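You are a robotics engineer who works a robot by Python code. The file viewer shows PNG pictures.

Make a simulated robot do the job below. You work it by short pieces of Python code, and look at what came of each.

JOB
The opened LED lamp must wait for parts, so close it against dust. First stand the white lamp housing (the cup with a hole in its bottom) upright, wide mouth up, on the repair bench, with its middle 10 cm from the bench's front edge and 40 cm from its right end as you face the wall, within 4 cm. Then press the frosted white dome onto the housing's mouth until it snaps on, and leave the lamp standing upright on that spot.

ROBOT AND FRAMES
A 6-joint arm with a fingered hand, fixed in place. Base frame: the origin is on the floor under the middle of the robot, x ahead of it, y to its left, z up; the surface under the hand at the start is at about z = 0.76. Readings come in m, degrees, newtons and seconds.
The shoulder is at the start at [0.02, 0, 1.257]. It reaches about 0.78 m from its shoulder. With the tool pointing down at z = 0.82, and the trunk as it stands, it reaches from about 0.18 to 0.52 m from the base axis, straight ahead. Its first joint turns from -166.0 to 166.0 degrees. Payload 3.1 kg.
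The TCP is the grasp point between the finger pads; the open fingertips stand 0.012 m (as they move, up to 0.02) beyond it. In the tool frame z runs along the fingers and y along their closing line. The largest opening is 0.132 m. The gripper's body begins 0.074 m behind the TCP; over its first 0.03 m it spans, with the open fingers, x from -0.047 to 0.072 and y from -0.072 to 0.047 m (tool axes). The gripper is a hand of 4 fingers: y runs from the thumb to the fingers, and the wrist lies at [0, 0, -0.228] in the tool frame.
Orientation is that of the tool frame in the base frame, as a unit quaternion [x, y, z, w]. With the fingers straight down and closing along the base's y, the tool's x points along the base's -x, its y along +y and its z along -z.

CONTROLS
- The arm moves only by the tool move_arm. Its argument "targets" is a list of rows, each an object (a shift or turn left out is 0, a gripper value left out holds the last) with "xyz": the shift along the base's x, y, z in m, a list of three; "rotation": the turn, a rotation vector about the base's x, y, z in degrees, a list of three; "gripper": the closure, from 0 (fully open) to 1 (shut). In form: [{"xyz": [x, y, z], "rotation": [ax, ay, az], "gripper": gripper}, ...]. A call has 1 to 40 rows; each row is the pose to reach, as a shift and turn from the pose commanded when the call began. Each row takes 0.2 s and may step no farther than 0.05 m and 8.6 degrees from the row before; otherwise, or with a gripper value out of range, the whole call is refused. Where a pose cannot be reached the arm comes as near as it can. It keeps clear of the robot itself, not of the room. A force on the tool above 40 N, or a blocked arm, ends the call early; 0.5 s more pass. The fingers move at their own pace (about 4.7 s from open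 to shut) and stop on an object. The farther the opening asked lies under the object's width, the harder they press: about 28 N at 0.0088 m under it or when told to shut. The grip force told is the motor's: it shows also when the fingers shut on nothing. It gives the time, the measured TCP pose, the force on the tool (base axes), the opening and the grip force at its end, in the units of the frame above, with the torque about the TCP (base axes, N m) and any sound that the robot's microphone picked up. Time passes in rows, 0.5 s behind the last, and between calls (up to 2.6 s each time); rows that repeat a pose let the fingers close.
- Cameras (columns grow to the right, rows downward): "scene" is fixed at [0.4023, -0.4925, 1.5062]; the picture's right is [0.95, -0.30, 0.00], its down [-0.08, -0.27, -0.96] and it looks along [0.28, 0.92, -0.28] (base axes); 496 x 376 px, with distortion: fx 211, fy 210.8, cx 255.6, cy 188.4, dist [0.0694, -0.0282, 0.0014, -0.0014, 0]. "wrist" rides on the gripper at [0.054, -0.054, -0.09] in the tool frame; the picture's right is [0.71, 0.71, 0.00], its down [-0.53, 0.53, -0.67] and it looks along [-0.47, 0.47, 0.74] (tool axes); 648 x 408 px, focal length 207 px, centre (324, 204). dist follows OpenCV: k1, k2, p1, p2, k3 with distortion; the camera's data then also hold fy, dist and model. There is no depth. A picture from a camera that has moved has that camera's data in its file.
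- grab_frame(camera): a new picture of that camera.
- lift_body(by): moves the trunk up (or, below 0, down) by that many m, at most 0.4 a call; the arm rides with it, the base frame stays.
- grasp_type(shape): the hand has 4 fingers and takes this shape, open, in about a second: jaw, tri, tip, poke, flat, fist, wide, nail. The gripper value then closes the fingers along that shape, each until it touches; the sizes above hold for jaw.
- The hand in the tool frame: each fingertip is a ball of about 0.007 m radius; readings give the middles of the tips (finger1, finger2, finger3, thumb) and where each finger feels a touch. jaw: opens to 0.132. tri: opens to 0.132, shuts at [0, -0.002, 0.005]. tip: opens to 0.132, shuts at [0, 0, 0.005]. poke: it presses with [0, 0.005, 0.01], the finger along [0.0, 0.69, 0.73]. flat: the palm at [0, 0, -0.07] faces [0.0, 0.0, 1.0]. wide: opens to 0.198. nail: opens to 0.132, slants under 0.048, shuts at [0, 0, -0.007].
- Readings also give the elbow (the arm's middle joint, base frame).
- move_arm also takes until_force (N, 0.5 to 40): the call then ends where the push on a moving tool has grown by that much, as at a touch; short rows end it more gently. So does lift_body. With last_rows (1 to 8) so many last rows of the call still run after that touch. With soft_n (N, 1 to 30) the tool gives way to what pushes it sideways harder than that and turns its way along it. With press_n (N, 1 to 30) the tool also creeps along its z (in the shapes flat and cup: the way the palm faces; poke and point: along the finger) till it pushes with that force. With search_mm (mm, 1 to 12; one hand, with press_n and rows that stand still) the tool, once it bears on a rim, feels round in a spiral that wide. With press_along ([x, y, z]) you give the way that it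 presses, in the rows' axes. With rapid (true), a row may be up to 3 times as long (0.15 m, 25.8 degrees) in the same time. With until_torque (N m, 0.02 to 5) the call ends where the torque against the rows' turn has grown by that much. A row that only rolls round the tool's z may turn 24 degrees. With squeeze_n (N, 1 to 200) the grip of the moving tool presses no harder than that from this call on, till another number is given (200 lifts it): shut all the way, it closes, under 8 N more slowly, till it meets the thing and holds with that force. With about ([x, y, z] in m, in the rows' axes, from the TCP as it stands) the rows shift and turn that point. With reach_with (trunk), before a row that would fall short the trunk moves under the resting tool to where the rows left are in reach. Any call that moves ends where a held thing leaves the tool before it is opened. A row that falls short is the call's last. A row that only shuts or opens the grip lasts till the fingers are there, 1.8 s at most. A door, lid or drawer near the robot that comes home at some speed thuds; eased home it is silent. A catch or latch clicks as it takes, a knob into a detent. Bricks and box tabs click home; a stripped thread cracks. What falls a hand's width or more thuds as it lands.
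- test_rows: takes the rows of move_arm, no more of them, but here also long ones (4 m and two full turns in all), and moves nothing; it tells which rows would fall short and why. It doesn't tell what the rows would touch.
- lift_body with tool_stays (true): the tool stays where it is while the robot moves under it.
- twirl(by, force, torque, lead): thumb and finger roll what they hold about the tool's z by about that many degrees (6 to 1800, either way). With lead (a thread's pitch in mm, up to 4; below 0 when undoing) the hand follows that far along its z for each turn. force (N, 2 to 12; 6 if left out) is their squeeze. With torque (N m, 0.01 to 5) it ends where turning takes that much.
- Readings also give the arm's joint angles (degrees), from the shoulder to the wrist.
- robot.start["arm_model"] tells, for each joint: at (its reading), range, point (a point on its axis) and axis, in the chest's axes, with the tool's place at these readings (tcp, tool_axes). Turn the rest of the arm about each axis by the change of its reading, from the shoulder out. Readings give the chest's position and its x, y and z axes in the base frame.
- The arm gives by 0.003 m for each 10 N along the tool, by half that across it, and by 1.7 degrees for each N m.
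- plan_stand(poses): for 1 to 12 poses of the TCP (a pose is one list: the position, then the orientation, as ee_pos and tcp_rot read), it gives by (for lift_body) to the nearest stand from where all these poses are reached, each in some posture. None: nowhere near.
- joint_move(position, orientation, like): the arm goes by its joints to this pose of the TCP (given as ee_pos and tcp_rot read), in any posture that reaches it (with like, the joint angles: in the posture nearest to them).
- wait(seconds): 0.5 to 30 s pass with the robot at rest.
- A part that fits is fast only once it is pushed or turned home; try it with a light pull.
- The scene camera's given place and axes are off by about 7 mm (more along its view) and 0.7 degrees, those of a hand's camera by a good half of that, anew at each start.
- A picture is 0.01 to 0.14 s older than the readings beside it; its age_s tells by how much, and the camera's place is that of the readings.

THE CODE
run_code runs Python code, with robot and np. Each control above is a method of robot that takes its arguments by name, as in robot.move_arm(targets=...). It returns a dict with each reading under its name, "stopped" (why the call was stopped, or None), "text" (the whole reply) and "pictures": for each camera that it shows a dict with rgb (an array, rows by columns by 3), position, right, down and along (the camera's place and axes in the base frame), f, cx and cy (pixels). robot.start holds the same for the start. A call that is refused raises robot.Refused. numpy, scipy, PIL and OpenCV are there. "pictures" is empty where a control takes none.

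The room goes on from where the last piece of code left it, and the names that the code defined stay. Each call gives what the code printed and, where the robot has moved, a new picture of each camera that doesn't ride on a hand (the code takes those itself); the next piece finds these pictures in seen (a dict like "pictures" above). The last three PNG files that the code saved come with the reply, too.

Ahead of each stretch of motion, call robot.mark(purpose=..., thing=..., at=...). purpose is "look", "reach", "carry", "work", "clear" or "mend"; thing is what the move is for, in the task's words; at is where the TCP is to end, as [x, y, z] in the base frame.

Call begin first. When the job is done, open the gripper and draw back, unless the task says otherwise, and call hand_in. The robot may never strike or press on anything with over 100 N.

Request:
begin()

```text
The code runs in /workdir/runs/start0.
time: 0.0
ee_pos: [-0.0493, 0.3966, 0.9705]
tcp_rot: [0.001, 1.0, -0.002, -0.001]
ft_force: [0.2, 0.5, 0.4]
wrist_torque: [-0.02, 0.02, 0.02]
opening: 0.1316
finger_force: 0.1
shape: jaw
fingertips: [[0.072, 0.0003, 0.0048], [-0.0001, 0.0723, 0.0055], [-0.072, 0.0, 0.0049], [0.0, -0.0723, 0.0051]]
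joint angles: [-99.9, 48.8, 0.0, 99.6, 0.0, 31.5, 10.0]
elbow: [-0.0171, 0.2243, 1.4113]
trunk travel left (down, up): [-0.381, 0.004]
chest position: [-0.0011, 0.0027, 1.2563]
chest axes: [[1.0, 0.0, 0.0001], [0.0, 1.0, -0.002], [-0.0001, 0.002, 1.0]]
at 0 s; pictures: scene
```

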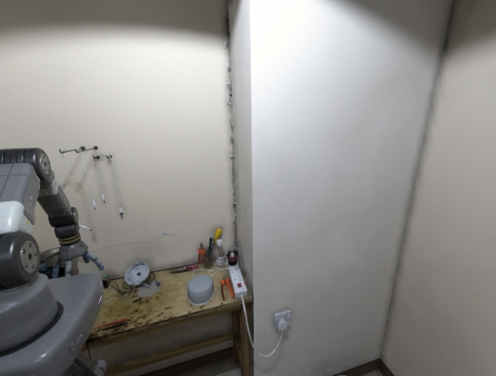

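```python
from PIL import Image
import cv2
print({k:v for k,v in robot.start.items() if k not in('pictures','text')})
s=robot.grab_frame(camera='scene'); w=robot.grab_frame(camera='wrist')
print(s.keys())
S=s['pictures']['scene']; W=w['pictures']['wrist']
for P in (S,W): print({k:v for k,v in P.items() if k!='rgb'})
Image.fromarray(S['rgb']).crop((40,200,300,376)).resize((1300,880),Image.BICUBIC).save('s.png')
Image.fromarray(W['rgb']).resize((1296,816),Image.BICUBIC).save('w.png')
```

```text
{'stopped': None, 'time': 0.0, 'ee_pos': [-0.0493, 0.3966, 0.9705], 'tcp_rot': [0.001, 1.0, -0.002, -0.001], 'ft_force': [0.2, 0.5, 0.4], 'wrist_torque': [-0.02, 0.02, 0.02], 'opening': 0.1316, 'finger_force': 0.1, 'shape': 'jaw', 'fingertips': [[0.072, 0.0003, 0.0048], [-0.0001, 0.0723, 0.0055], [-0.072, 0.0, 0.0049], [0.0, -0.0723, 0.0051]], 'joint angles': [-99.9, 48.8, 0.0, 99.6, 0.0, 31.5, 10.0], 'elbow': [-0.0171, 0.2243, 1.4113], 'trunk travel left (down, up)': [-0.381, 0.004], 'chest position': [-0.0011, 0.0027, 1.2563], 'chest axes': [[1.0, 0.0, 0.0001], [0.0, 1.0, -0.002], [-0.0001, 0.002, 1.0]], 'arm_model': {'at': [-99.95, 48.85, 0.0, 99.56, -0.02, 31.54, 9.96], 'range': [[-164.0, 164.0], [-84.0, 118.0], [0.0, 0.0], [2.0, 147.0], [-164.0, 164.0], [-115.0, 115.0], [-172.0, 172.0]], 'point': [[0.0201, -0.0022, -0.1504], [0.0202, -0.0025, 0.0007], [0.0095, 0.0585, 0.0551], [-0.0194, 0.2227, 0.1566], [-0.0321, 0.2956, 0.1007], [-0.0488, 0.3908, -0.0557], [-0.0488, 0.391, -0.1257]], 'axis': [[-0.0001, 0.002, -1.0], [-0.985, -0.1727, -0.0002], [0.0, 0.0, 0.0], [-0.985, -0.1727, -0.0002], [-0.0906, 0.5177, -0.8508], [-0.9849, -0.1731, -0.0004], [-0.0001, 0.0029, -1.0]], 'slides': [False, False, False, False, False, False, False], 'tcp': [-0.0488, 0.3914, -0.2836], 'tool_axes':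 [[-1.0, -0.0001, 0.0001], [-0.0001, 1.0, 0.0029], [-0.0001, 0.0029, -1.0]]}}
dict_keys(['stopped', 'text', 'taken', 'pictures'])
{'position': array([ 0.4023, -0.4925,  1.5062]), 'right': array([ 0.955 , -0.2967,  0.    ]), 'down': array([-0.0832, -0.2679, -0.9599]), 'along': array([ 0.2848,  0.9166, -0.2805]), 'f': 211.0, 'cx': 255.6, 'cy': 188.4, 'fy': 210.8, 'dist': array([ 0.0694, -0.0282,  0.0014, -0.0014,  0.    ]), 'model': 'radial', 'age_s': 0.052}
{'position': array([-0.1033,  0.3419,  1.0617]), 'right': array([-7.072e-01,  7.071e-01,  2.000e-04]), 'down': array([0.5266, 0.5265, 0.6674]), 'along': array([ 0.4718,  0.472 , -0.7447]), 'f': 207.0, 'cx': 324.0, 'cy': 204.0, 'age_s': 0.042}
at 0 s; pictures: s.png, w.png
```

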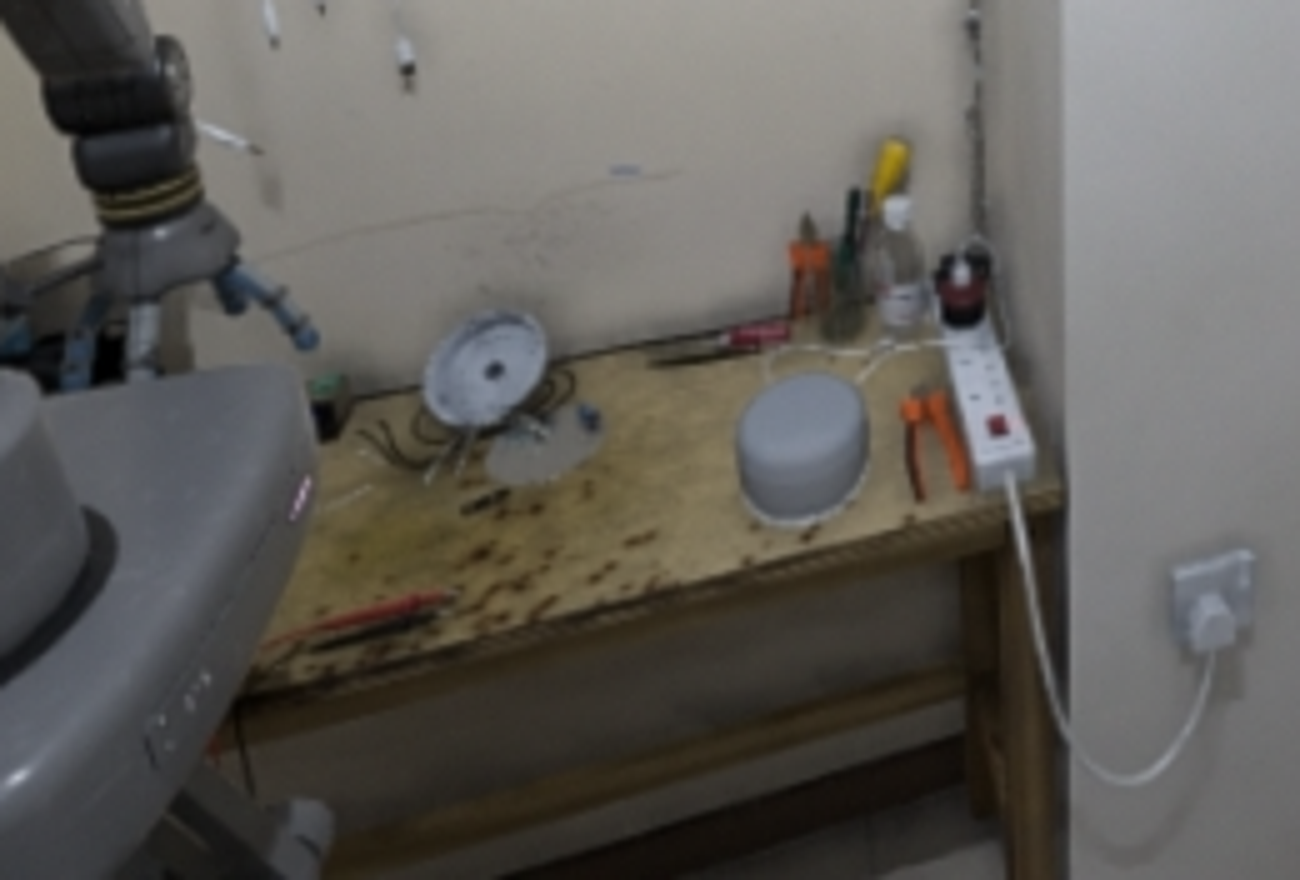

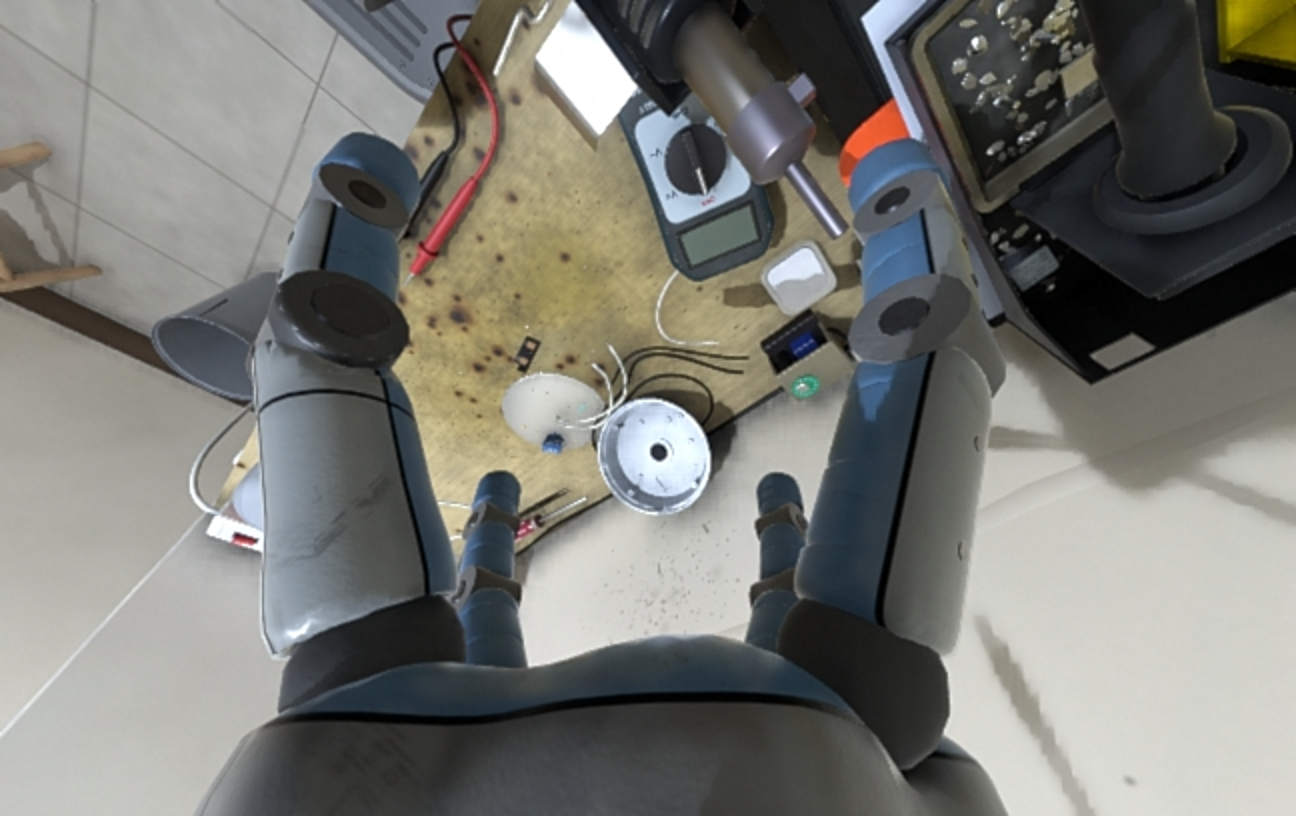

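```python
from scipy.spatial.transform import Rotation as Rot
from scipy.optimize import least_squares
def grab(cam,n=6):
    Ps=[robot.grab_frame(camera=cam)['pictures'][cam] for i in range(n)]
    P=dict(Ps[-1]); P['rgb']=np.mean([p['rgb'].astype(float) for p in Ps],0).round().astype(np.uint8); return P
def K(P): return np.array([[P['f'],0,P['cx']],[0,P.get('fy',P['f']),P['cy']],[0,0,1.]])
def Rm(P): return np.array([P['right'],P['down'],P['along']])
def ray(P,u,v):
    d=np.array(P.get('dist',np.zeros(5)),float)
    x=cv2.undistortPoints(np.array([[[u,v]]],float),K(P),d)[0,0]
    r=Rm(P).T@np.array([x[0],x[1],1]); return r/np.linalg.norm(r)
def onz(P,u,v,z=0.76):
    r=ray(P,u,v); return P['position']+r*(z-P['position'][2])/r[2]
def proj(P,X):
    X=np.atleast_2d(X); c=(X-P['position'])@Rm(P).T
    d=np.array(P.get('dist',np.zeros(5)),float)
    return cv2.projectPoints(c.astype(float),np.zeros(3),np.zeros(3),K(P),d)[0][:,0]
def tri(obs):
    A=np.zeros((3,3));b=np.zeros(3)
    for P,u,v in obs:
        r=ray(P,u,v);M=np.eye(3)-np.outer(r,r);A+=M;b+=M@P['position']
    X=np.linalg.solve(A,b); return X,[proj(P,X)[0]-(u,v) for P,u,v in obs]
def crop(P,box,k,name,pts=None,step=10,gain=1.0):
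    x0,y0,x1,y1=box
    im=cv2.resize(P['rgb'][y0:y1,x0:x1],None,fx=k,fy=k,interpolation=cv2.INTER_CUBIC)
    im=np.clip(im*gain,0,255).astype(np.uint8)
    for x in range((x0//step+1)*step,x1,step):
        X=int((x-x0+.5)*k); cv2.line(im,(X,0),(X,8),(255,255,0),1); cv2.putText(im,str(x),(X-12,20),0,0.4,(255,255,0),1)
    for y in range((y0//step+1)*step,y1,step):
        Y=int((y-y0+.5)*k); cv2.line(im,(0,Y),(8,Y),(255,255,0),1); cv2.putText(im,str(y),(10,Y+4),0,0.4,(255,255,0),1)
    if pts is not None:
        for u,v in pts: cv2.circle(im,(int((u-x0+.5)*k),int((v-y0+.5)*k)),1,(255,0,0),-1)
    Image.fromarray(im).save(name)
S0=grab('scene',10);W0=grab('wrist',6)
crop(S0,(105,250,175,310),14,'a.png',gain=1.3)
crop(W0,(240,160,390,280),8,'b.png')
crop(S0,(175,255,265,325),12,'c.png',gain=1.3)
print(tri([(S0,138.3,273.5),(W0,329,225.5)]))
for p in [(88,337),(150,322),(200,309.5),(251,297)]: print(onz(S0,*p))
print(onz(W0,240,0),onz(W0,203,70),onz(W0,108,250))
print(tri([(S0,157,282.5),(W0,276,221)]),tri([(S0,136.5,300),(W0,263,176.5)]))
```

```text
(array([0.11135997, 0.57195332, 0.78201869]), [array([-0.34954453,  0.89704485]), array([0.35011222, 2.01666324])])
[0.00325732 0.28187223 0.76      ]
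[0.2069111  0.27811283 0.76      ]
[0.39598383 0.27600913 0.76      ]
[0.61905979 0.27422792 0.76      ]
[-0.05171304  0.2700929   0.76      ] [0.03623672 0.26956629 0.76      ] [0.56764895 0.2666297  0.76      ]
(array([0.2016688 , 0.50183864, 0.75792583]), [array([-0.50486927,  1.24370815]), array([0.31798853, 2.54132277])]) (array([0.12812855, 0.41798603, 0.75348483]), [array([-0.94985696,  1.45770677]), array([0.25984542, 3.3132102 ])])
at 0 s; pictures: a.png, b.png, c.png
```

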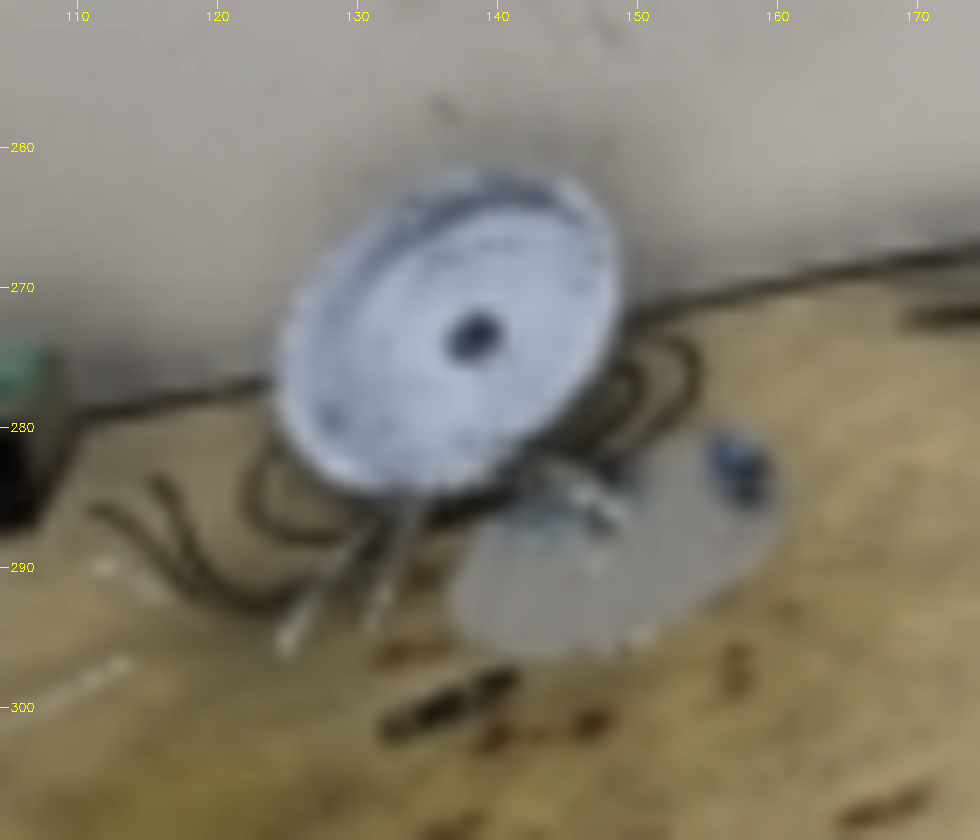

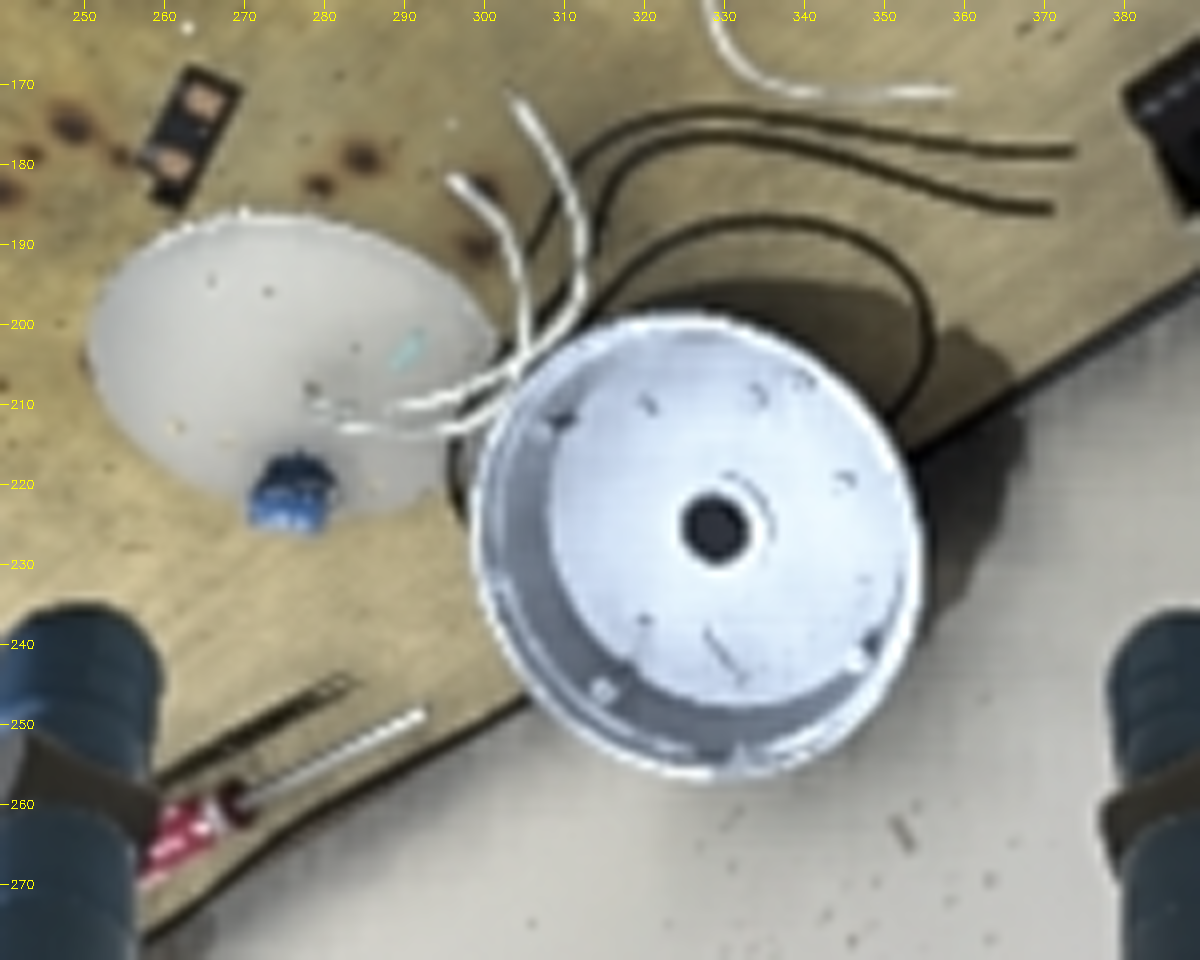

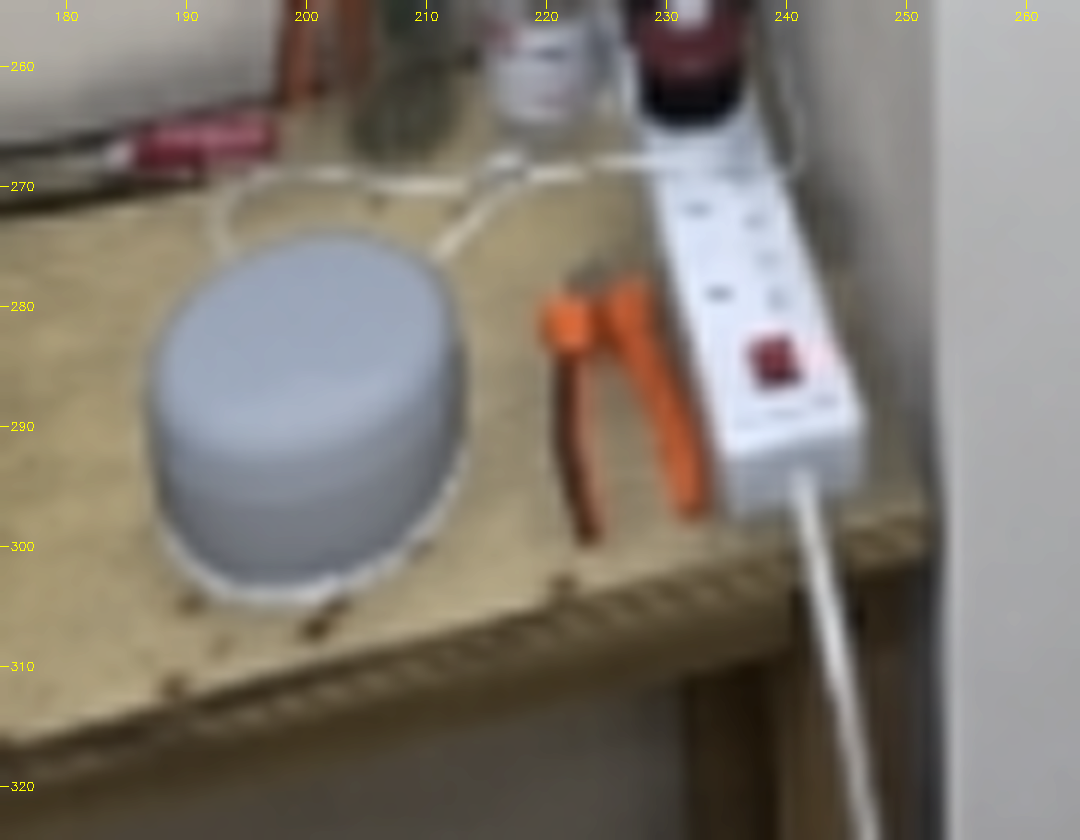

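```python
def cp(pts,o,k): return np.array(pts,float)/k+np.array(o)-0.5
rw=cp([(680,313),(780,338),(860,395),(905,470),(924,560),(905,660),(850,735),(780,770),(710,778),(620,755),(540,700),(490,620),(472,530),(490,430),(545,360),(610,323)],(240,160),8)
rs=cp([(500,166),(570,180),(610,225),(622,280),(600,355),(550,425),(480,475),(400,497),(330,482),(285,430),(276,370),(295,300),(345,230),(420,182)],(105,250),14)
def nrm(a,b): return np.array([np.sin(a)*np.cos(b),np.sin(a)*np.sin(b),np.cos(a)])
def circ(c,n,r,m=360):
    e=np.cross(n,[0.3,0.1,0.02]);e/=np.linalg.norm(e);f=np.cross(n,e);t=np.linspace(0,2*np.pi,m,endpoint=False)
    return c+r*(np.outer(np.cos(t),e)+np.outer(np.sin(t),f))
def cres(P,pts,c,n,r):
    cont=proj(P,circ(c,n,r))
    out=[]
    for p in pts:
        i=np.argmin(np.linalg.norm(cont-p,axis=1)); t=cont[(i+1)%len(cont)]-cont[i-1]; t/=np.linalg.norm(t); d=p-cont[i]; out.append(t[0]*d[1]-t[1]*d[0])
    return np.array(out)
def f(x):
    n=nrm(x[3],x[4])
    return np.r_[cres(W0,rw,x[:3],n,x[5]),cres(S0,rs+x[6:8],x[:3],n,x[5]),(x[6:8]-[-1,3.5])*0.3]
r=least_squares(f,[0.11,0.55,0.8,0.7,-1.57,0.05,0,0]);print(r.x,np.degrees(r.x[3:5]),nrm(*r.x[3:5]),np.std(r.fun))
for p in cp([(1200,275),(920,455),(520,705),(150,940)],(240,160),8): print(onz(W0,*p))
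for p in cp([(80,422),(260,388),(630,325),(970,250)],(105,250),14): print(onz(S0,*p))
dp=cp([(160,520),(200,575),(280,603),(370,580),(430,535),(465,470)],(175,255),12)
r2=least_squares(lambda x:cres(S0,dp,np.r_[x[:2],0.76],np.array([0,0,1.]),x[2]),[0.4,0.35,0.05]);print(r2.x)
# top view
def topview(P,x0,x1,y0,y1,z=0.76,res=0.0007):
    xs=np.arange(x0,x1,res);ys=np.arange(y1,y0,-res);X,Y=np.meshgrid(xs,ys)
    p=proj(P,np.c_[X.ravel(),Y.ravel(),np.full(X.size,z)]).reshape(X.shape+(2,)).astype(np.float32)
    im=cv2.remap(P['rgb'],p[...,0],p[...,1],cv2.INTER_CUBIC)
    for x in np.arange(np.ceil(x0*20)/20,x1,0.05):
        u=int((x-x0)/res);cv2.line(im,(u,0),(u,10),(255,0,0),1);cv2.putText(im,'%.2f'%x,(u-15,22),0,0.4,(255,0,0),1)
        for y in np.arange(np.ceil(y0*20)/20,y1,0.05): cv2.circle(im,(u,int((y1-y)/res)),1,(255,0,0),-1)
    for y in np.arange(np.ceil(y0*20)/20,y1,0.05):
        v=int((y1-y)/res);cv2.line(im,(0,v),(10,v),(255,0,0),1);cv2.putText(im,'%.2f'%y,(12,v+4),0,0.4,(255,0,0),1)
    return im
Image.fromarray(topview(W0,-0.2,0.7,0.2,0.7)).save('a.png')
Image.fromarray(topview(S0,-0.2,0.7,0.2,0.7)).save('b.png')
```

```text
[ 0.10074757  0.54990841  0.80429748  0.65637235 -1.80984623  0.05555849
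 -2.76280501  1.25345987] [  37.60736519 -103.6965508 ] [-0.14449408 -0.59289364  0.7922112 ] 0.21687248353710228
[-0.01702773  0.6019557   0.76      ]
[0.06753918 0.60202903 0.76      ]
[0.2210428  0.59978993 0.76      ]
[0.41916025 0.59839565 0.76      ]
[-0.01933046  0.60533106  0.76      ]
[0.03605236 0.6048248  0.76      ]
[0.15663356 0.59935431 0.76      ]
[0.27416805 0.60522182 0.76      ]
[0.40415991 0.3592777  0.05603132]
at 0 s; pictures: a.png, b.png
```

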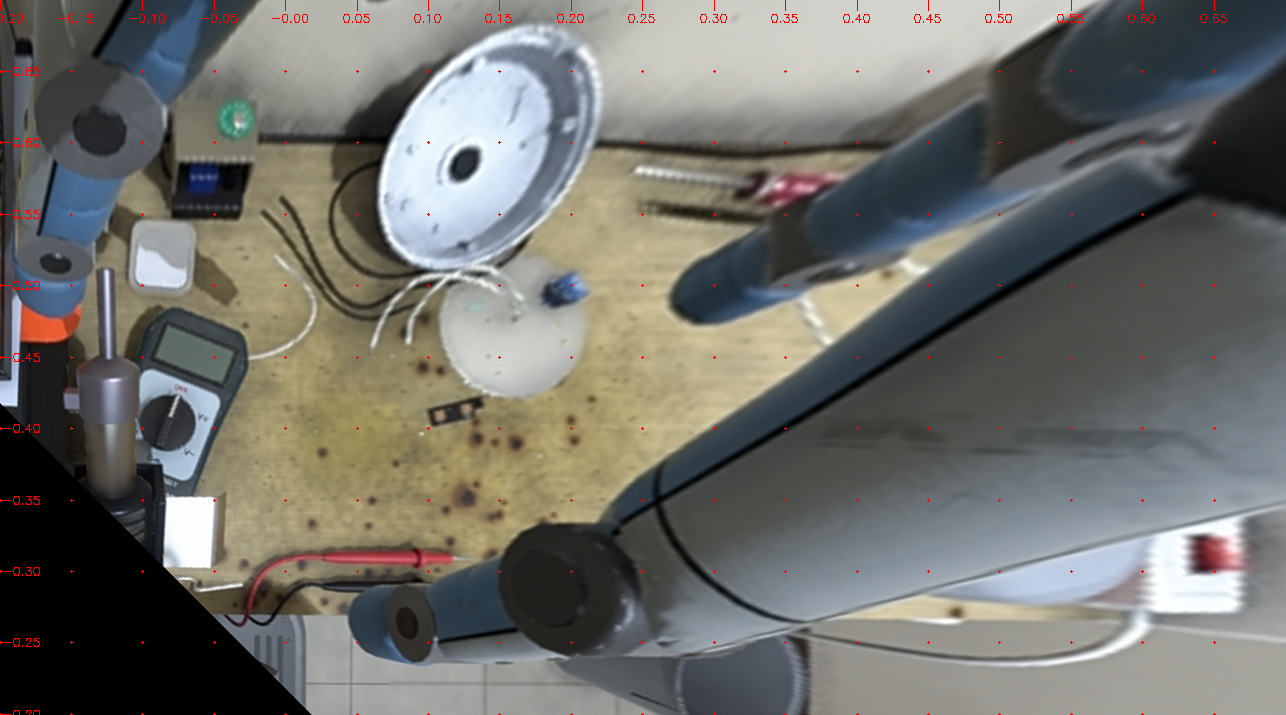

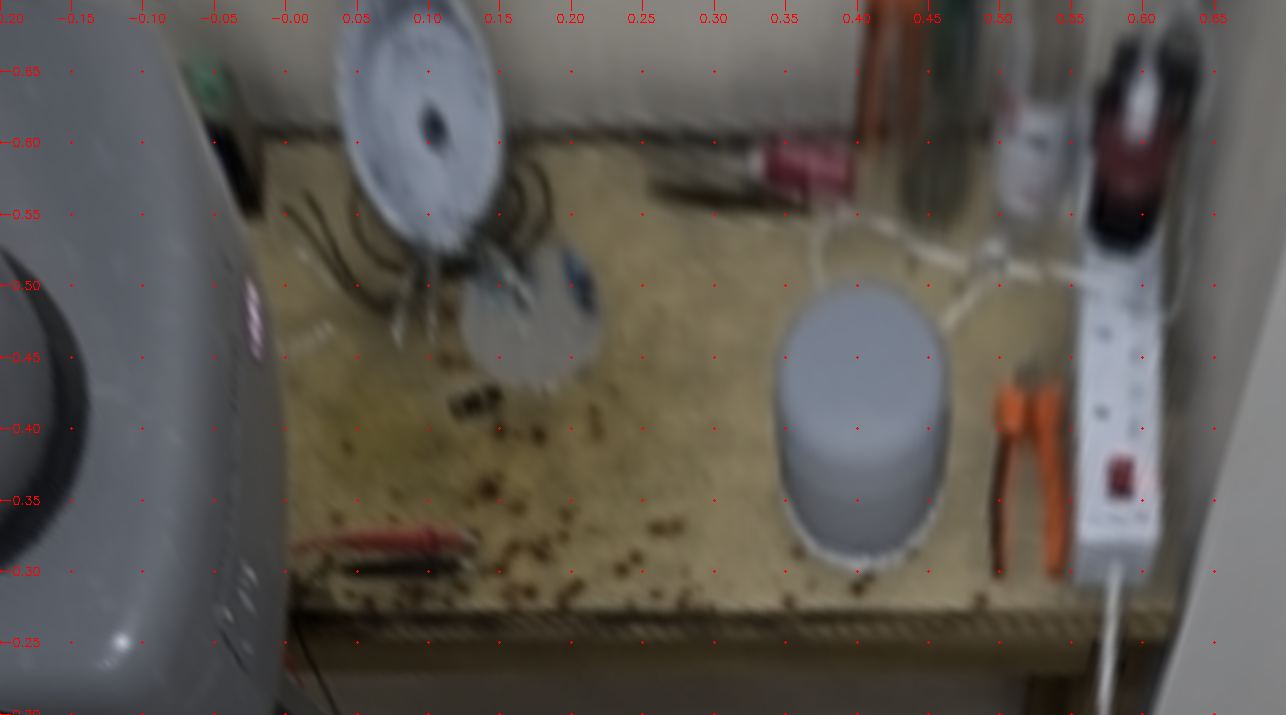

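```python
last=robot.start
def show(r):
    print({k:v for k,v in r.items() if k not in('pictures','text','arm_model','chest axes')})
def pose(): return np.array(last['ee_pos']),Rot.from_quat(last['tcp_rot'])
Rdown=Rot.from_quat([0,1,0,0])
def Rtool(n,yaw):
    n=np.array(n,float);n/=np.linalg.norm(n)
    ax=np.cross([0,0,1],n);s=np.linalg.norm(ax)
    T=Rot.from_rotvec(ax/s*np.arctan2(s,n[2])) if s>1e-9 else Rot.identity()
    return T*Rot.from_euler('z',yaw,degrees=True)*Rdown
hc=r.x[:3].copy();hn=nrm(*r.x[3:5])
Rg=Rtool(hn,31)
poses=[list(hc+0.08*hn)+list(Rg.as_quat()),list(hc)+list(Rg.as_quat()),[0.21,0.37,0.78]+list(Rtool([0,0,1],31).as_quat()),[0.39,0.355,0.795]+list(Rtool([0,0,1],31).as_quat()),[0.39,0.355,0.88]+list(Rtool([0,0,1],31).as_quat())]
poses=[[float(a) for a in p] for p in poses]
print(robot.plan_stand(poses=poses)['text'])
print(robot.plan_stand(poses=poses[:3])['text'])
p0,R0=pose()
rows=[{'xyz':list(map(float,np.array(p[:3])-p0)),'rotation':list(map(float,(Rot.from_quat(p[3:])*R0.inv()).as_rotvec(degrees=True)))} for p in poses]
print(robot.test_rows(targets=rows)['text'])
crop(S0,(0,130,130,376),5,'a.png',gain=1.4,step=20)
crop(W0,(120,50,520,340),3,'b.png',step=20)
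```

```text
by: -0.2
by: -0.2
would fall short: row 3, 4, 5 (row 3: joint 4 at its end (1 is at the shoulder); short by 0.128 m and 22.0 degrees; another posture of the arm reaches the last pose; with reach_with the robot looks for a place from which the rows are in reach)
fingertips at the last pose, as now bent (base frame): [[0.329, 0.315, 0.876], [0.353, 0.414, 0.876], [0.452, 0.39, 0.876], [0.428, 0.29, 0.876]]
at 0 s; pictures: scene, a.png, b.png
```

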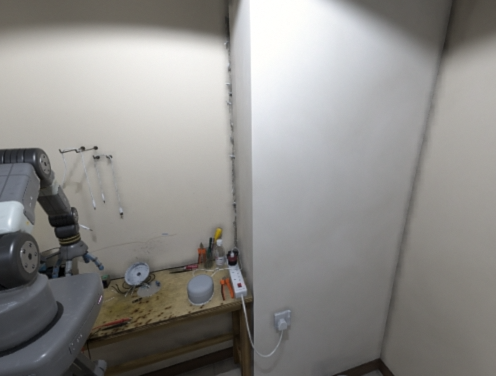

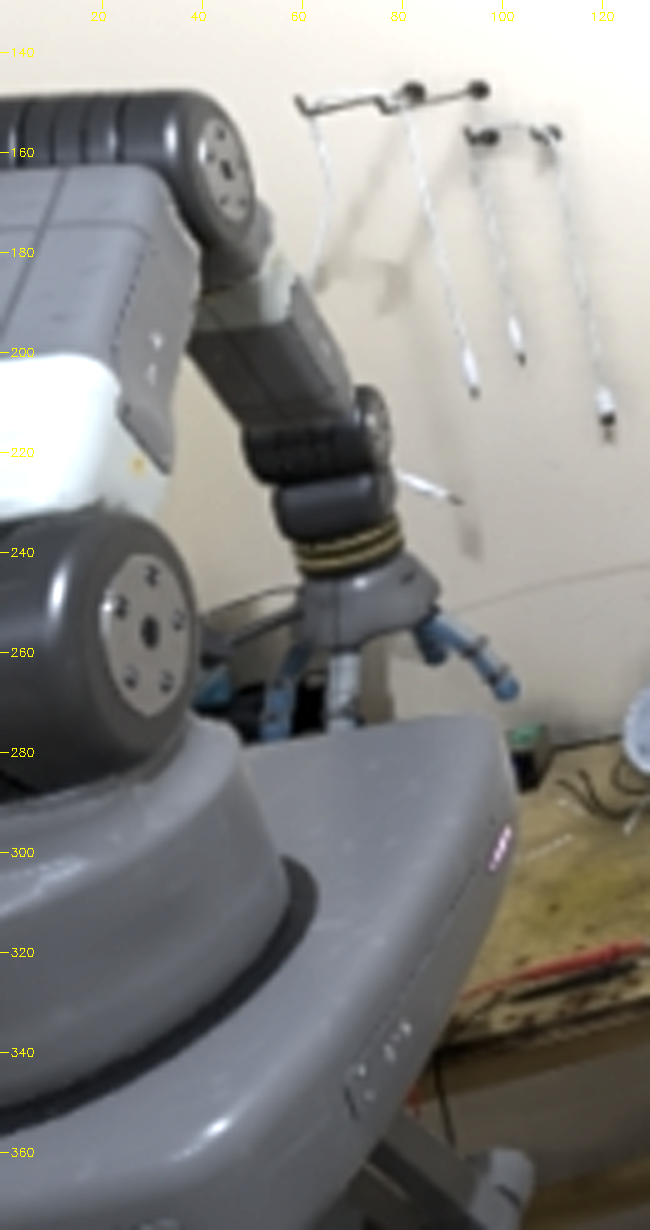

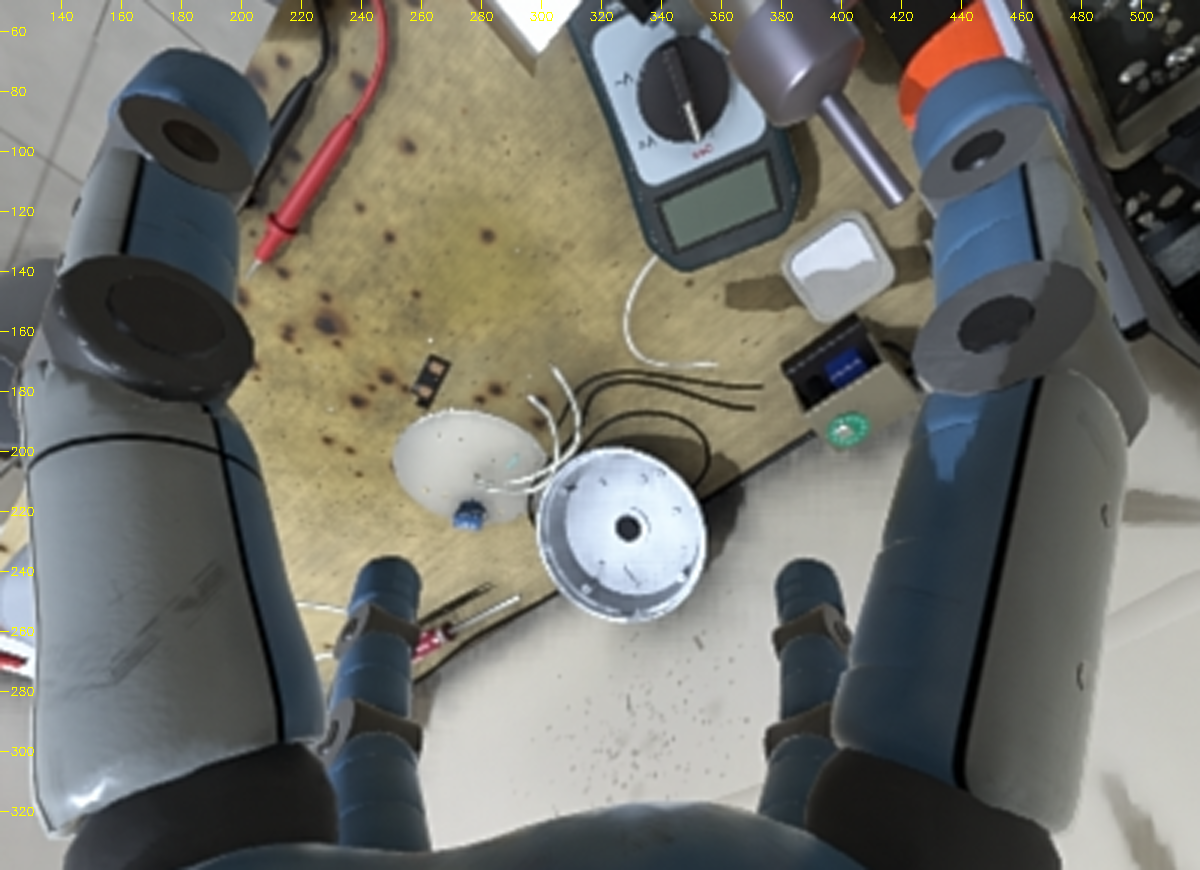

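```python
AM=robot.start['arm_model'];q0=np.array(AM['at'])
def fk(q):
    R=np.eye(3);t=np.zeros(3)
    for i in range(7):
        a=np.array(AM['axis'][i]);p=np.array(AM['point'][i])
        if np.linalg.norm(a)<.5: continue
        Ri=Rot.from_rotvec(a*np.radians(q[i]-q0[i])).as_matrix()
        t=t+R@(p-Ri@p);R=R@Ri
    return R@np.array(AM['tcp'])+t,Rot.from_matrix(R@np.array(AM['tool_axes']).T)
def ik(p,R,chest,q):
    idx=[0,1,3,4,5,6]
    def g(x):
        qq=np.zeros(7);qq[idx]=x;a,b=fk(qq);return np.r_[a+chest-p,(b*R.inv()).as_rotvec()*.3]
    s=least_squares(g,np.array(q)[idx]);qq=np.zeros(7);qq[idx]=s.x;return qq,np.linalg.norm(s.fun)
np.set_printoptions(precision=4,suppress=True,linewidth=160)
ch=np.array(robot.start['chest position'])
for dz in (0,-0.08,-0.12,-0.16,-0.2,-0.25):
    print(dz);q=q0
    for p in poses:
        q,e=ik(np.array(p[:3]),Rot.from_quat(p[3:]),ch+[0,0,dz],q0);print('  ',q.round(0),round(e,4))
```

```text
0
   [-84.  74.   0.  93.  12. -24. -49.] 0.0
   [-83.  92.   0.  64.  19. -13. -58.] 0.0
   [-63.  86.   0.  70.  -0.  24. -58.] 0.0
   [-44. 108.   0.  14.  -0.  57. -77.] 0.0124
   [-44.  86.   0.  41.  -0.  53. -77.] 0.0
-0.08
   [-84.  58.   0. 103.  15. -19. -52.] 0.0
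   [-83.  75.   0.  80.  19. -13. -57.] 0.0
   [-63.  70.   0.  84.  -0.  25. -58.] 0.0
   [-44.  87.   0.  39.  -0.  54. -77.] 0.0
   [-44.  72.   0.  53.  -0.  56. -77.] 0.0
-0.12
   [-84.  51.   0. 107.  18. -15. -56.] 0.0
   [-83.  68.   0.  86.  22. -12. -60.] 0.0
   [-63.  63.   0.  89.  -0.  28. -58.] 0.0
   [-44.  79.   0.  48.  -0.  54. -77.] 0.0
   [-44.  66.   0.  55.  -0.  59. -77.] 0.0
-0.16
   [ -84.   44.    0.  109. -153.   11.  115.] 0.0
   [ -83.   60.    0.   90. -152.    9.  113.] 0.0
   [-63.  56.   0.  92.  -0.  31. -58.] 0.0
   [-44.  72.   0.  52.  -0.  55. -77.] 0.0
   [-44.  61.   0.  56.  -0.  63. -77.] 0.0
-0.2
   [ -84.   37.    0.  110. -130.    6.   91.] 0.0
   [ -83.   54.    0.   93. -134.    6.   95.] 0.0
   [-63.  50.   0.  95.  -0.  36. -58.] 0.0
   [-44.  67.   0.  55.  -0.  58. -77.] 0.0
   [-44.  58.   0.  54.  -0.  68. -77.] 0.0
-0.25
   [-84.  30.   0. 109. -50.   6.  12.] 0.0
   [-83.  46.   0.  95. -69.   5.  29.] 0.0
   [-63.  43.   0.  95.  -0.  42. -58.] 0.0
   [-44.  61.   0.  56.  -0.  64. -77.] 0.0
   [-44.  54.   0.  49.  -0.  76. -77.] 0.0
at 0 s; pictures: none, as the robot has not moved
```

```python
cmd=[np.array(robot.start['ee_pos']),Rot.from_quat(robot.start['tcp_rot'])]
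def mkrows(path):
    rows=[]
    for e in path:
        d={'xyz':[float(a) for a in e[0]-cmd[0]],'rotation':[float(a) for a in (e[1]*cmd[1].inv()).as_rotvec(degrees=True)]}
        if len(e)>2 and e[2] is not None: d['gripper']=float(e[2])
        rows.append(d)
    return rows
def run(path,**kw):
    global last
    last=robot.move_arm(targets=mkrows(path),**kw)
    if last['stopped'] or 'press_n' in kw or 'soft_n' in kw: cmd[0],cmd[1]=pose()
    else: cmd[0],cmd[1]=np.array(path[-1][0]),path[-1][1]
    print(last['text']); return last
def ease(t): return t*t*(3-2*t)
def slerp(A,B,t): return Rot.from_rotvec((B*A.inv()).as_rotvec()*t)*A
def line(p,R,n,g=None,g0=None,e=ease,start=None):
    a,A=start if start is not None else cmd
    out=[]
    for i in range(1,n+1):
        t=e(i/n); out.append((a+(np.array(p)-a)*t,slerp(A,R,t),g if g0 is None else g0+(g-g0)*t))
    return out
SH=np.array([0.019,0.0005])
def nplane(p,tilt):
    d=p[:2]-SH;d/=np.linalg.norm(d);t=np.radians(tilt);return np.r_[-d*np.sin(t),np.cos(t)]
pre=hc+0.085*hn
path=[]
for i in range(1,13):
    t=ease(i/12);p=cmd[0]+(pre-cmd[0])*t;p[2]=cmd[0][2]+(pre[2]-cmd[0][2])*t**1.5
    path.append((p,Rtool(nplane(p,37*t),31*t),0))
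print(robot.test_rows(targets=mkrows(path))['text'])
q=q0
for e in path:
    q,_=ik(e[0],e[1],ch,q);print(q.round(0))
```

```text
every row is in reach
fingertips at the last pose, as now bent (base frame): [[0.029, 0.472, 0.841], [0.05, 0.55, 0.902], [0.15, 0.528, 0.896], [0.129, 0.449, 0.834]]
[-99.  49.   0.  99.   0.  31.   9.]
[-98.  49.   0. 100.   0.  28.   6.]
[-96.  50.   0. 101.   0.  24.   2.]
[-94.  50.   0. 102.  -0.  18.  -4.]
[-92.  52.   0. 103.  -0.  11.  -9.]
[-90.  55.   0. 104.  -0.   4. -15.]
[-88.  58.   0. 103.   0.  -4. -22.]
[-86.  62.   0. 101.   0. -10. -27.]
[-84.  66.   0.  99.   0. -16. -32.]
[-83.  69.   0.  97.   0. -20. -36.]
[-82.  71.   0.  95.   0. -23. -38.]
[-82.  72.   0.  94.   0. -24. -39.]
at 0 s; pictures: scene
```

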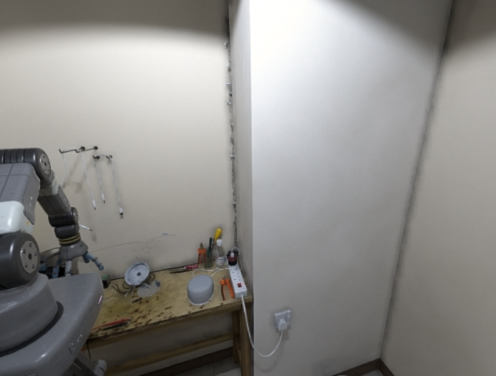

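```python
robot.mark(purpose='reach',thing='white lamp housing',at=[float(a) for a in hc])
run(path)
W1=grab('wrist',4);S1=grab('scene',8);W1['pose']=pose();W0['pose']=(np.array(robot.start['ee_pos']),Rot.from_quat(robot.start['tcp_rot']))
crop(W1,(0,0,648,408),2,'a.png',step=50)
crop(W1,(230,40,420,210),6,'b.png',pts=proj(W1,circ(hc,hn,0.0555,40)))
```

```text
time: 3.5
ee_pos: [0.0885, 0.4974, 0.8728]
tcp_rot: [-0.255, 0.913, 0.293, 0.127]
ft_force: [-0.4, 0.1, -0.6]
wrist_torque: [0.0, -0.01, 0.0]
opening: 0.1317
finger_force: 0.1
shape: jaw
fingertips: [[0.072, 0.0003, 0.0048], [-0.0001, 0.0723, 0.0055], [-0.072, 0.0, 0.0049], [0.0, -0.0723, 0.0051]]
joint angles: [-82.0, 71.3, 0.0, 96.2, -0.4, -25.0, -38.8]
elbow: [0.0571, 0.2661, 1.3116]
joints allow a turn about the tool's z of: [210.0, -130.0]
trunk travel left (down, up): [-0.381, 0.004]
chest position: [-0.0006, 0.0027, 1.2563]
chest axes: [[1.0, 0.0, -0.0003], [0.0, 1.0, -0.002], [0.0003, 0.002, 1.0]]
at 4 s; pictures: scene, a.png, b.png
```

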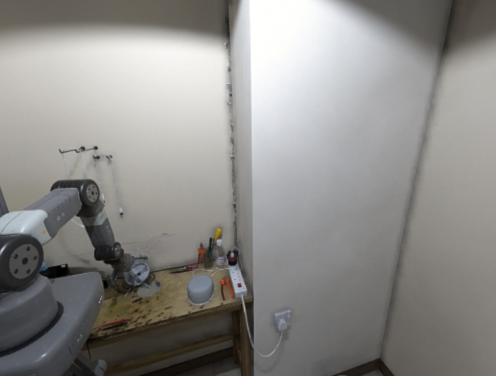

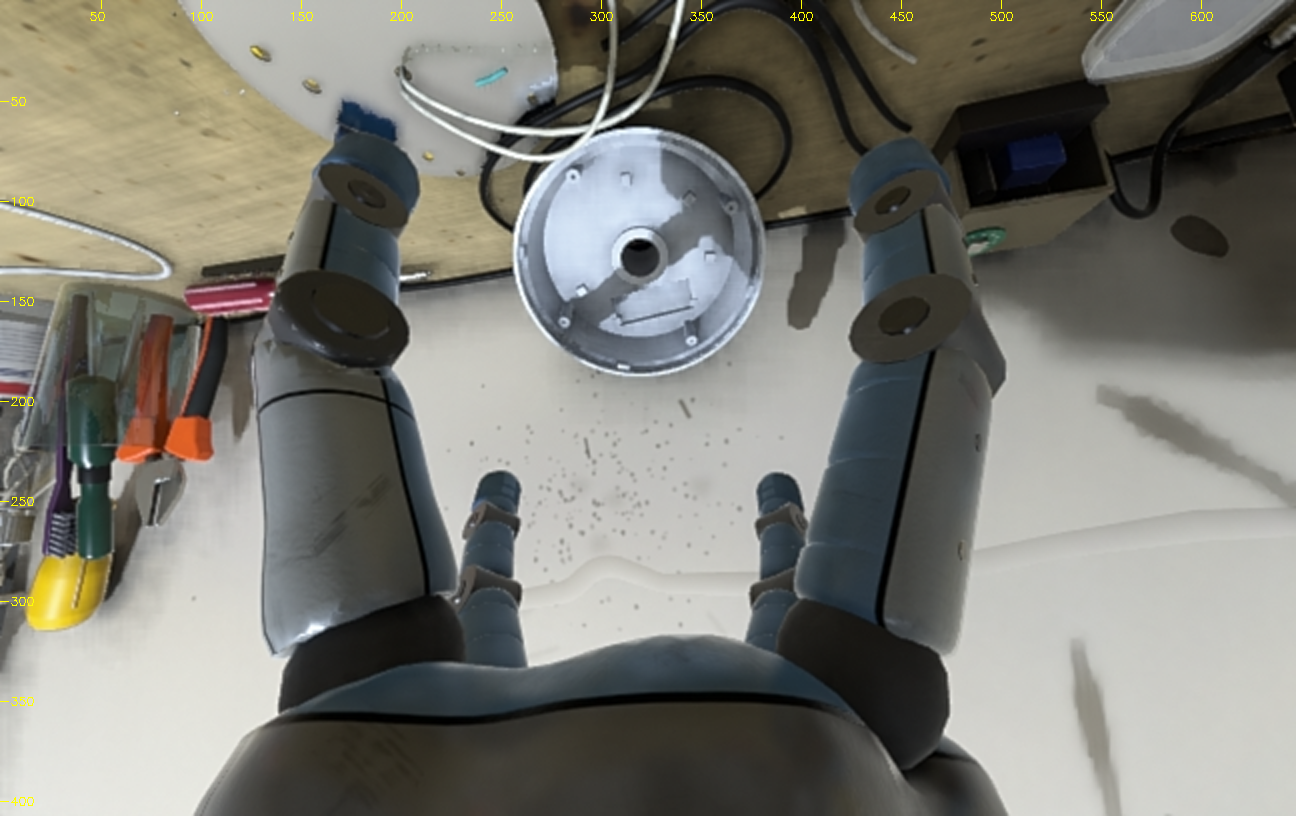

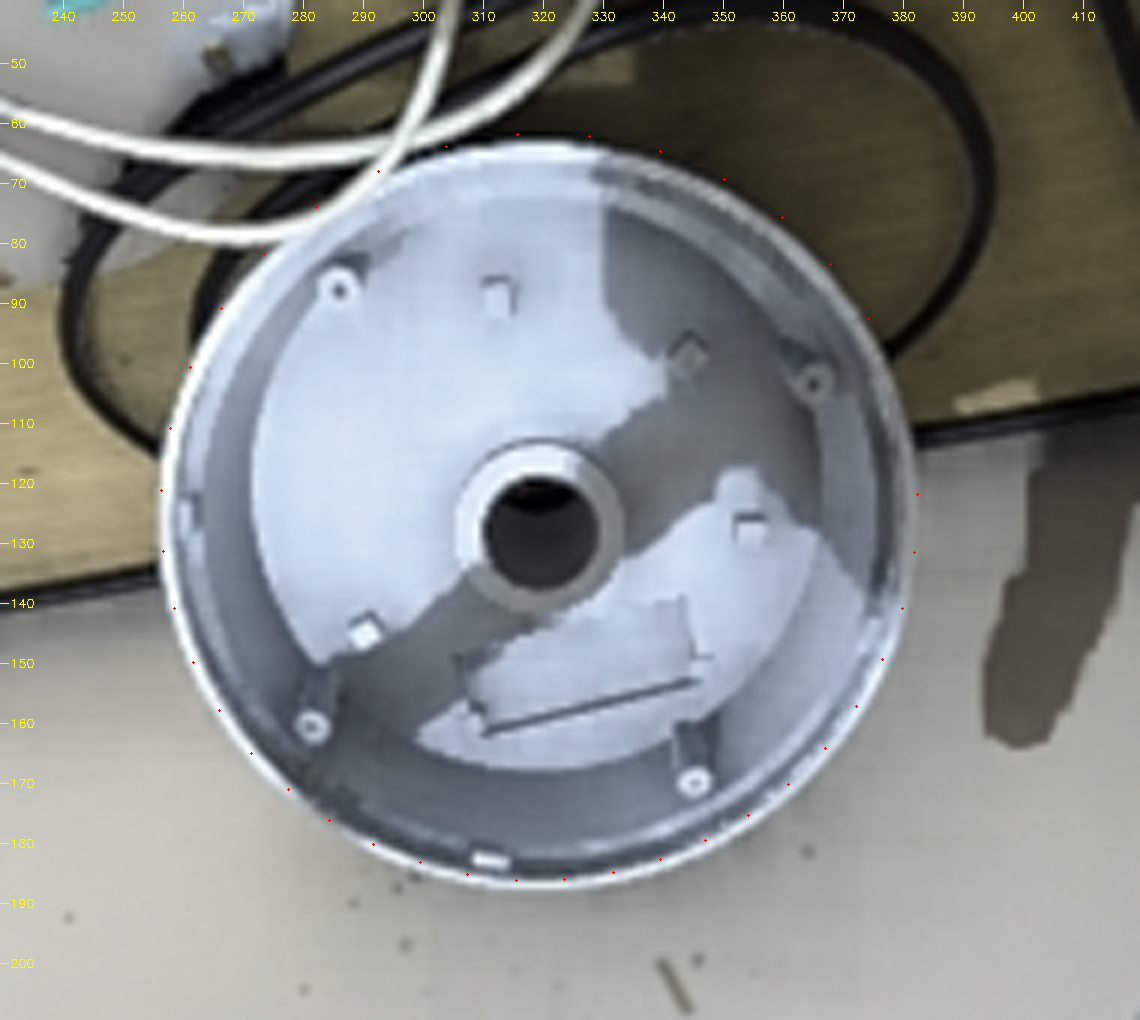

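```python
from scipy.ndimage import map_coordinates,gaussian_filter
rw1=cp([(540,141),(660,160),(780,222),(868,322),(916,470),(903,610),(855,712),(750,820),(650,872),(540,890),(420,868),(325,822),(225,720),(172,610),(160,510),(190,370),(222,308),(450,151)],(230,40),6)
def f(x):
    n=nrm(x[3],x[4])
    return np.r_[cres(W0,rw,x[:3],n,x[5]),cres(W1,rw1,x[:3],n,x[5]),cres(S0,rs+x[6:8],x[:3],n,x[5])]
r=least_squares(f,r.x);print(r.x,np.degrees(r.x[3:5]),nrm(*r.x[3:5]),np.std(r.fun))
# matched features
M0=cp([(716,529),(605,690),(857,660),(545,430),(805,380),(408,350),(312,390),(175,428),(1075,152),(1052,210),(955,93),(900,833)],(240,160),8)
M1=np.r_[cp([(540,533),(312,727),(694,781),(339,290),(813,383)],(230,40),6),cp([(491,77),(402,72),(260,52),(865,152),(910,129),(916,62),(685,408)],(0,0),2)]
for a,b in zip(M0,M1): print(tri([(W0,*a),(W1,*b)]))
for p in cp([(400,289),(510,274),(770,224),(845,214),(1120,157)],(0,0),2): print(onz(W1,*p))
# wires by epipolar search
def curve3(Pa,A,Pb,B):
    B=np.array(B);t=np.linspace(0,len(B)-1,300);Bd=np.c_[np.interp(t,range(len(B)),B[:,0]),np.interp(t,range(len(B)),B[:,1])]
    for a in A:
        res=[tri([(Pa,*a),(Pb,*b)]) for b in Bd];e=[np.linalg.norm(x[1][1]) for x in res];i=np.argmin(e);print(res[i][0],round(e[i],2))
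wa1=cp([(402,90),(440,122),(490,147),(540,158),(580,145),(605,100),(612,40)],(0,0),2)
wa0=cp([(312,390),(320,415),(350,430),(420,432),(470,425),(505,400),(525,350),(522,280),(500,225),(452,178)],(240,160),8)
curve3(W1,wa1,W0,wa0)
```

```text
[ 0.1009  0.5498  0.8052  0.6639 -1.8022  0.0555 -2.7869  1.0879] [  38.0395 -103.2563] [-0.1413 -0.5998  0.7876] 0.27122397955064764
(array([0.1036, 0.5626, 0.7883]), [array([-0.0465,  0.157 ]), array([ 0.1854, -0.3281])])
(array([0.1445, 0.5646, 0.8143]), [array([-0.2013,  0.3512]), array([ 0.505 , -0.6327])])
(array([0.0846, 0.5887, 0.8243]), [array([-0.0701,  0.1916]), array([ 0.2294, -0.3165])])
(array([0.1198, 0.5198, 0.7734]), [array([-0.0608,  0.3667]), array([ 0.3527, -0.969 ])])
(array([0.0587, 0.5458, 0.7825]), [array([-0.0181,  0.4407]), array([ 0.4604, -1.0037])])
(array([0.1361, 0.4878, 0.7564]), [array([-0.0051,  0.2808]), array([ 0.1279, -1.0435])])
(array([0.1639, 0.479 , 0.7559]), [array([-0.0257,  0.1001]), array([ 0.0598, -0.4279])])
(array([0.2016, 0.4628, 0.7545]), [array([-0.108 ,  0.2225]), array([ 0.296 , -0.8478])])
(array([-0.0091,  0.5688,  0.7458]), [array([0.3073, 3.1185]), array([ 3.7941, -7.0137])])
(array([-0.0105,  0.5479,  0.7698]), [array([-0.7992, -3.4081]), array([-4.1045,  8.8399])])
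(array([-0.0078,  0.5219,  0.7589]), [array([-0.0965, -0.3365]), array([-0.4851,  1.0631])])
(array([0.0935, 0.61  , 0.8559]), [array([-0.0331,  0.0507]), array([ 0.0873, -0.082 ])])
[0.2721 0.5946 0.76  ]
[0.1962 0.6008 0.76  ]
[0.0369 0.5995 0.76  ]
[-0.0028  0.6032  0.76  ]
[-0.1232  0.5983  0.76  ]
[0.2984 0.6135 0.5745] 0.02
[0.155  0.4868 0.7708] 0.03
[0.1228 0.4674 0.8072] 0.02
[0.1247 0.5002 0.7814] 0.02
[0.1095 0.5001 0.7802] 0.02
[0.0977 0.4934 0.7723] 0.02
[0.0918 0.4839 0.7618] 0.02
at 4 s; pictures: none, as the robot has not moved
```

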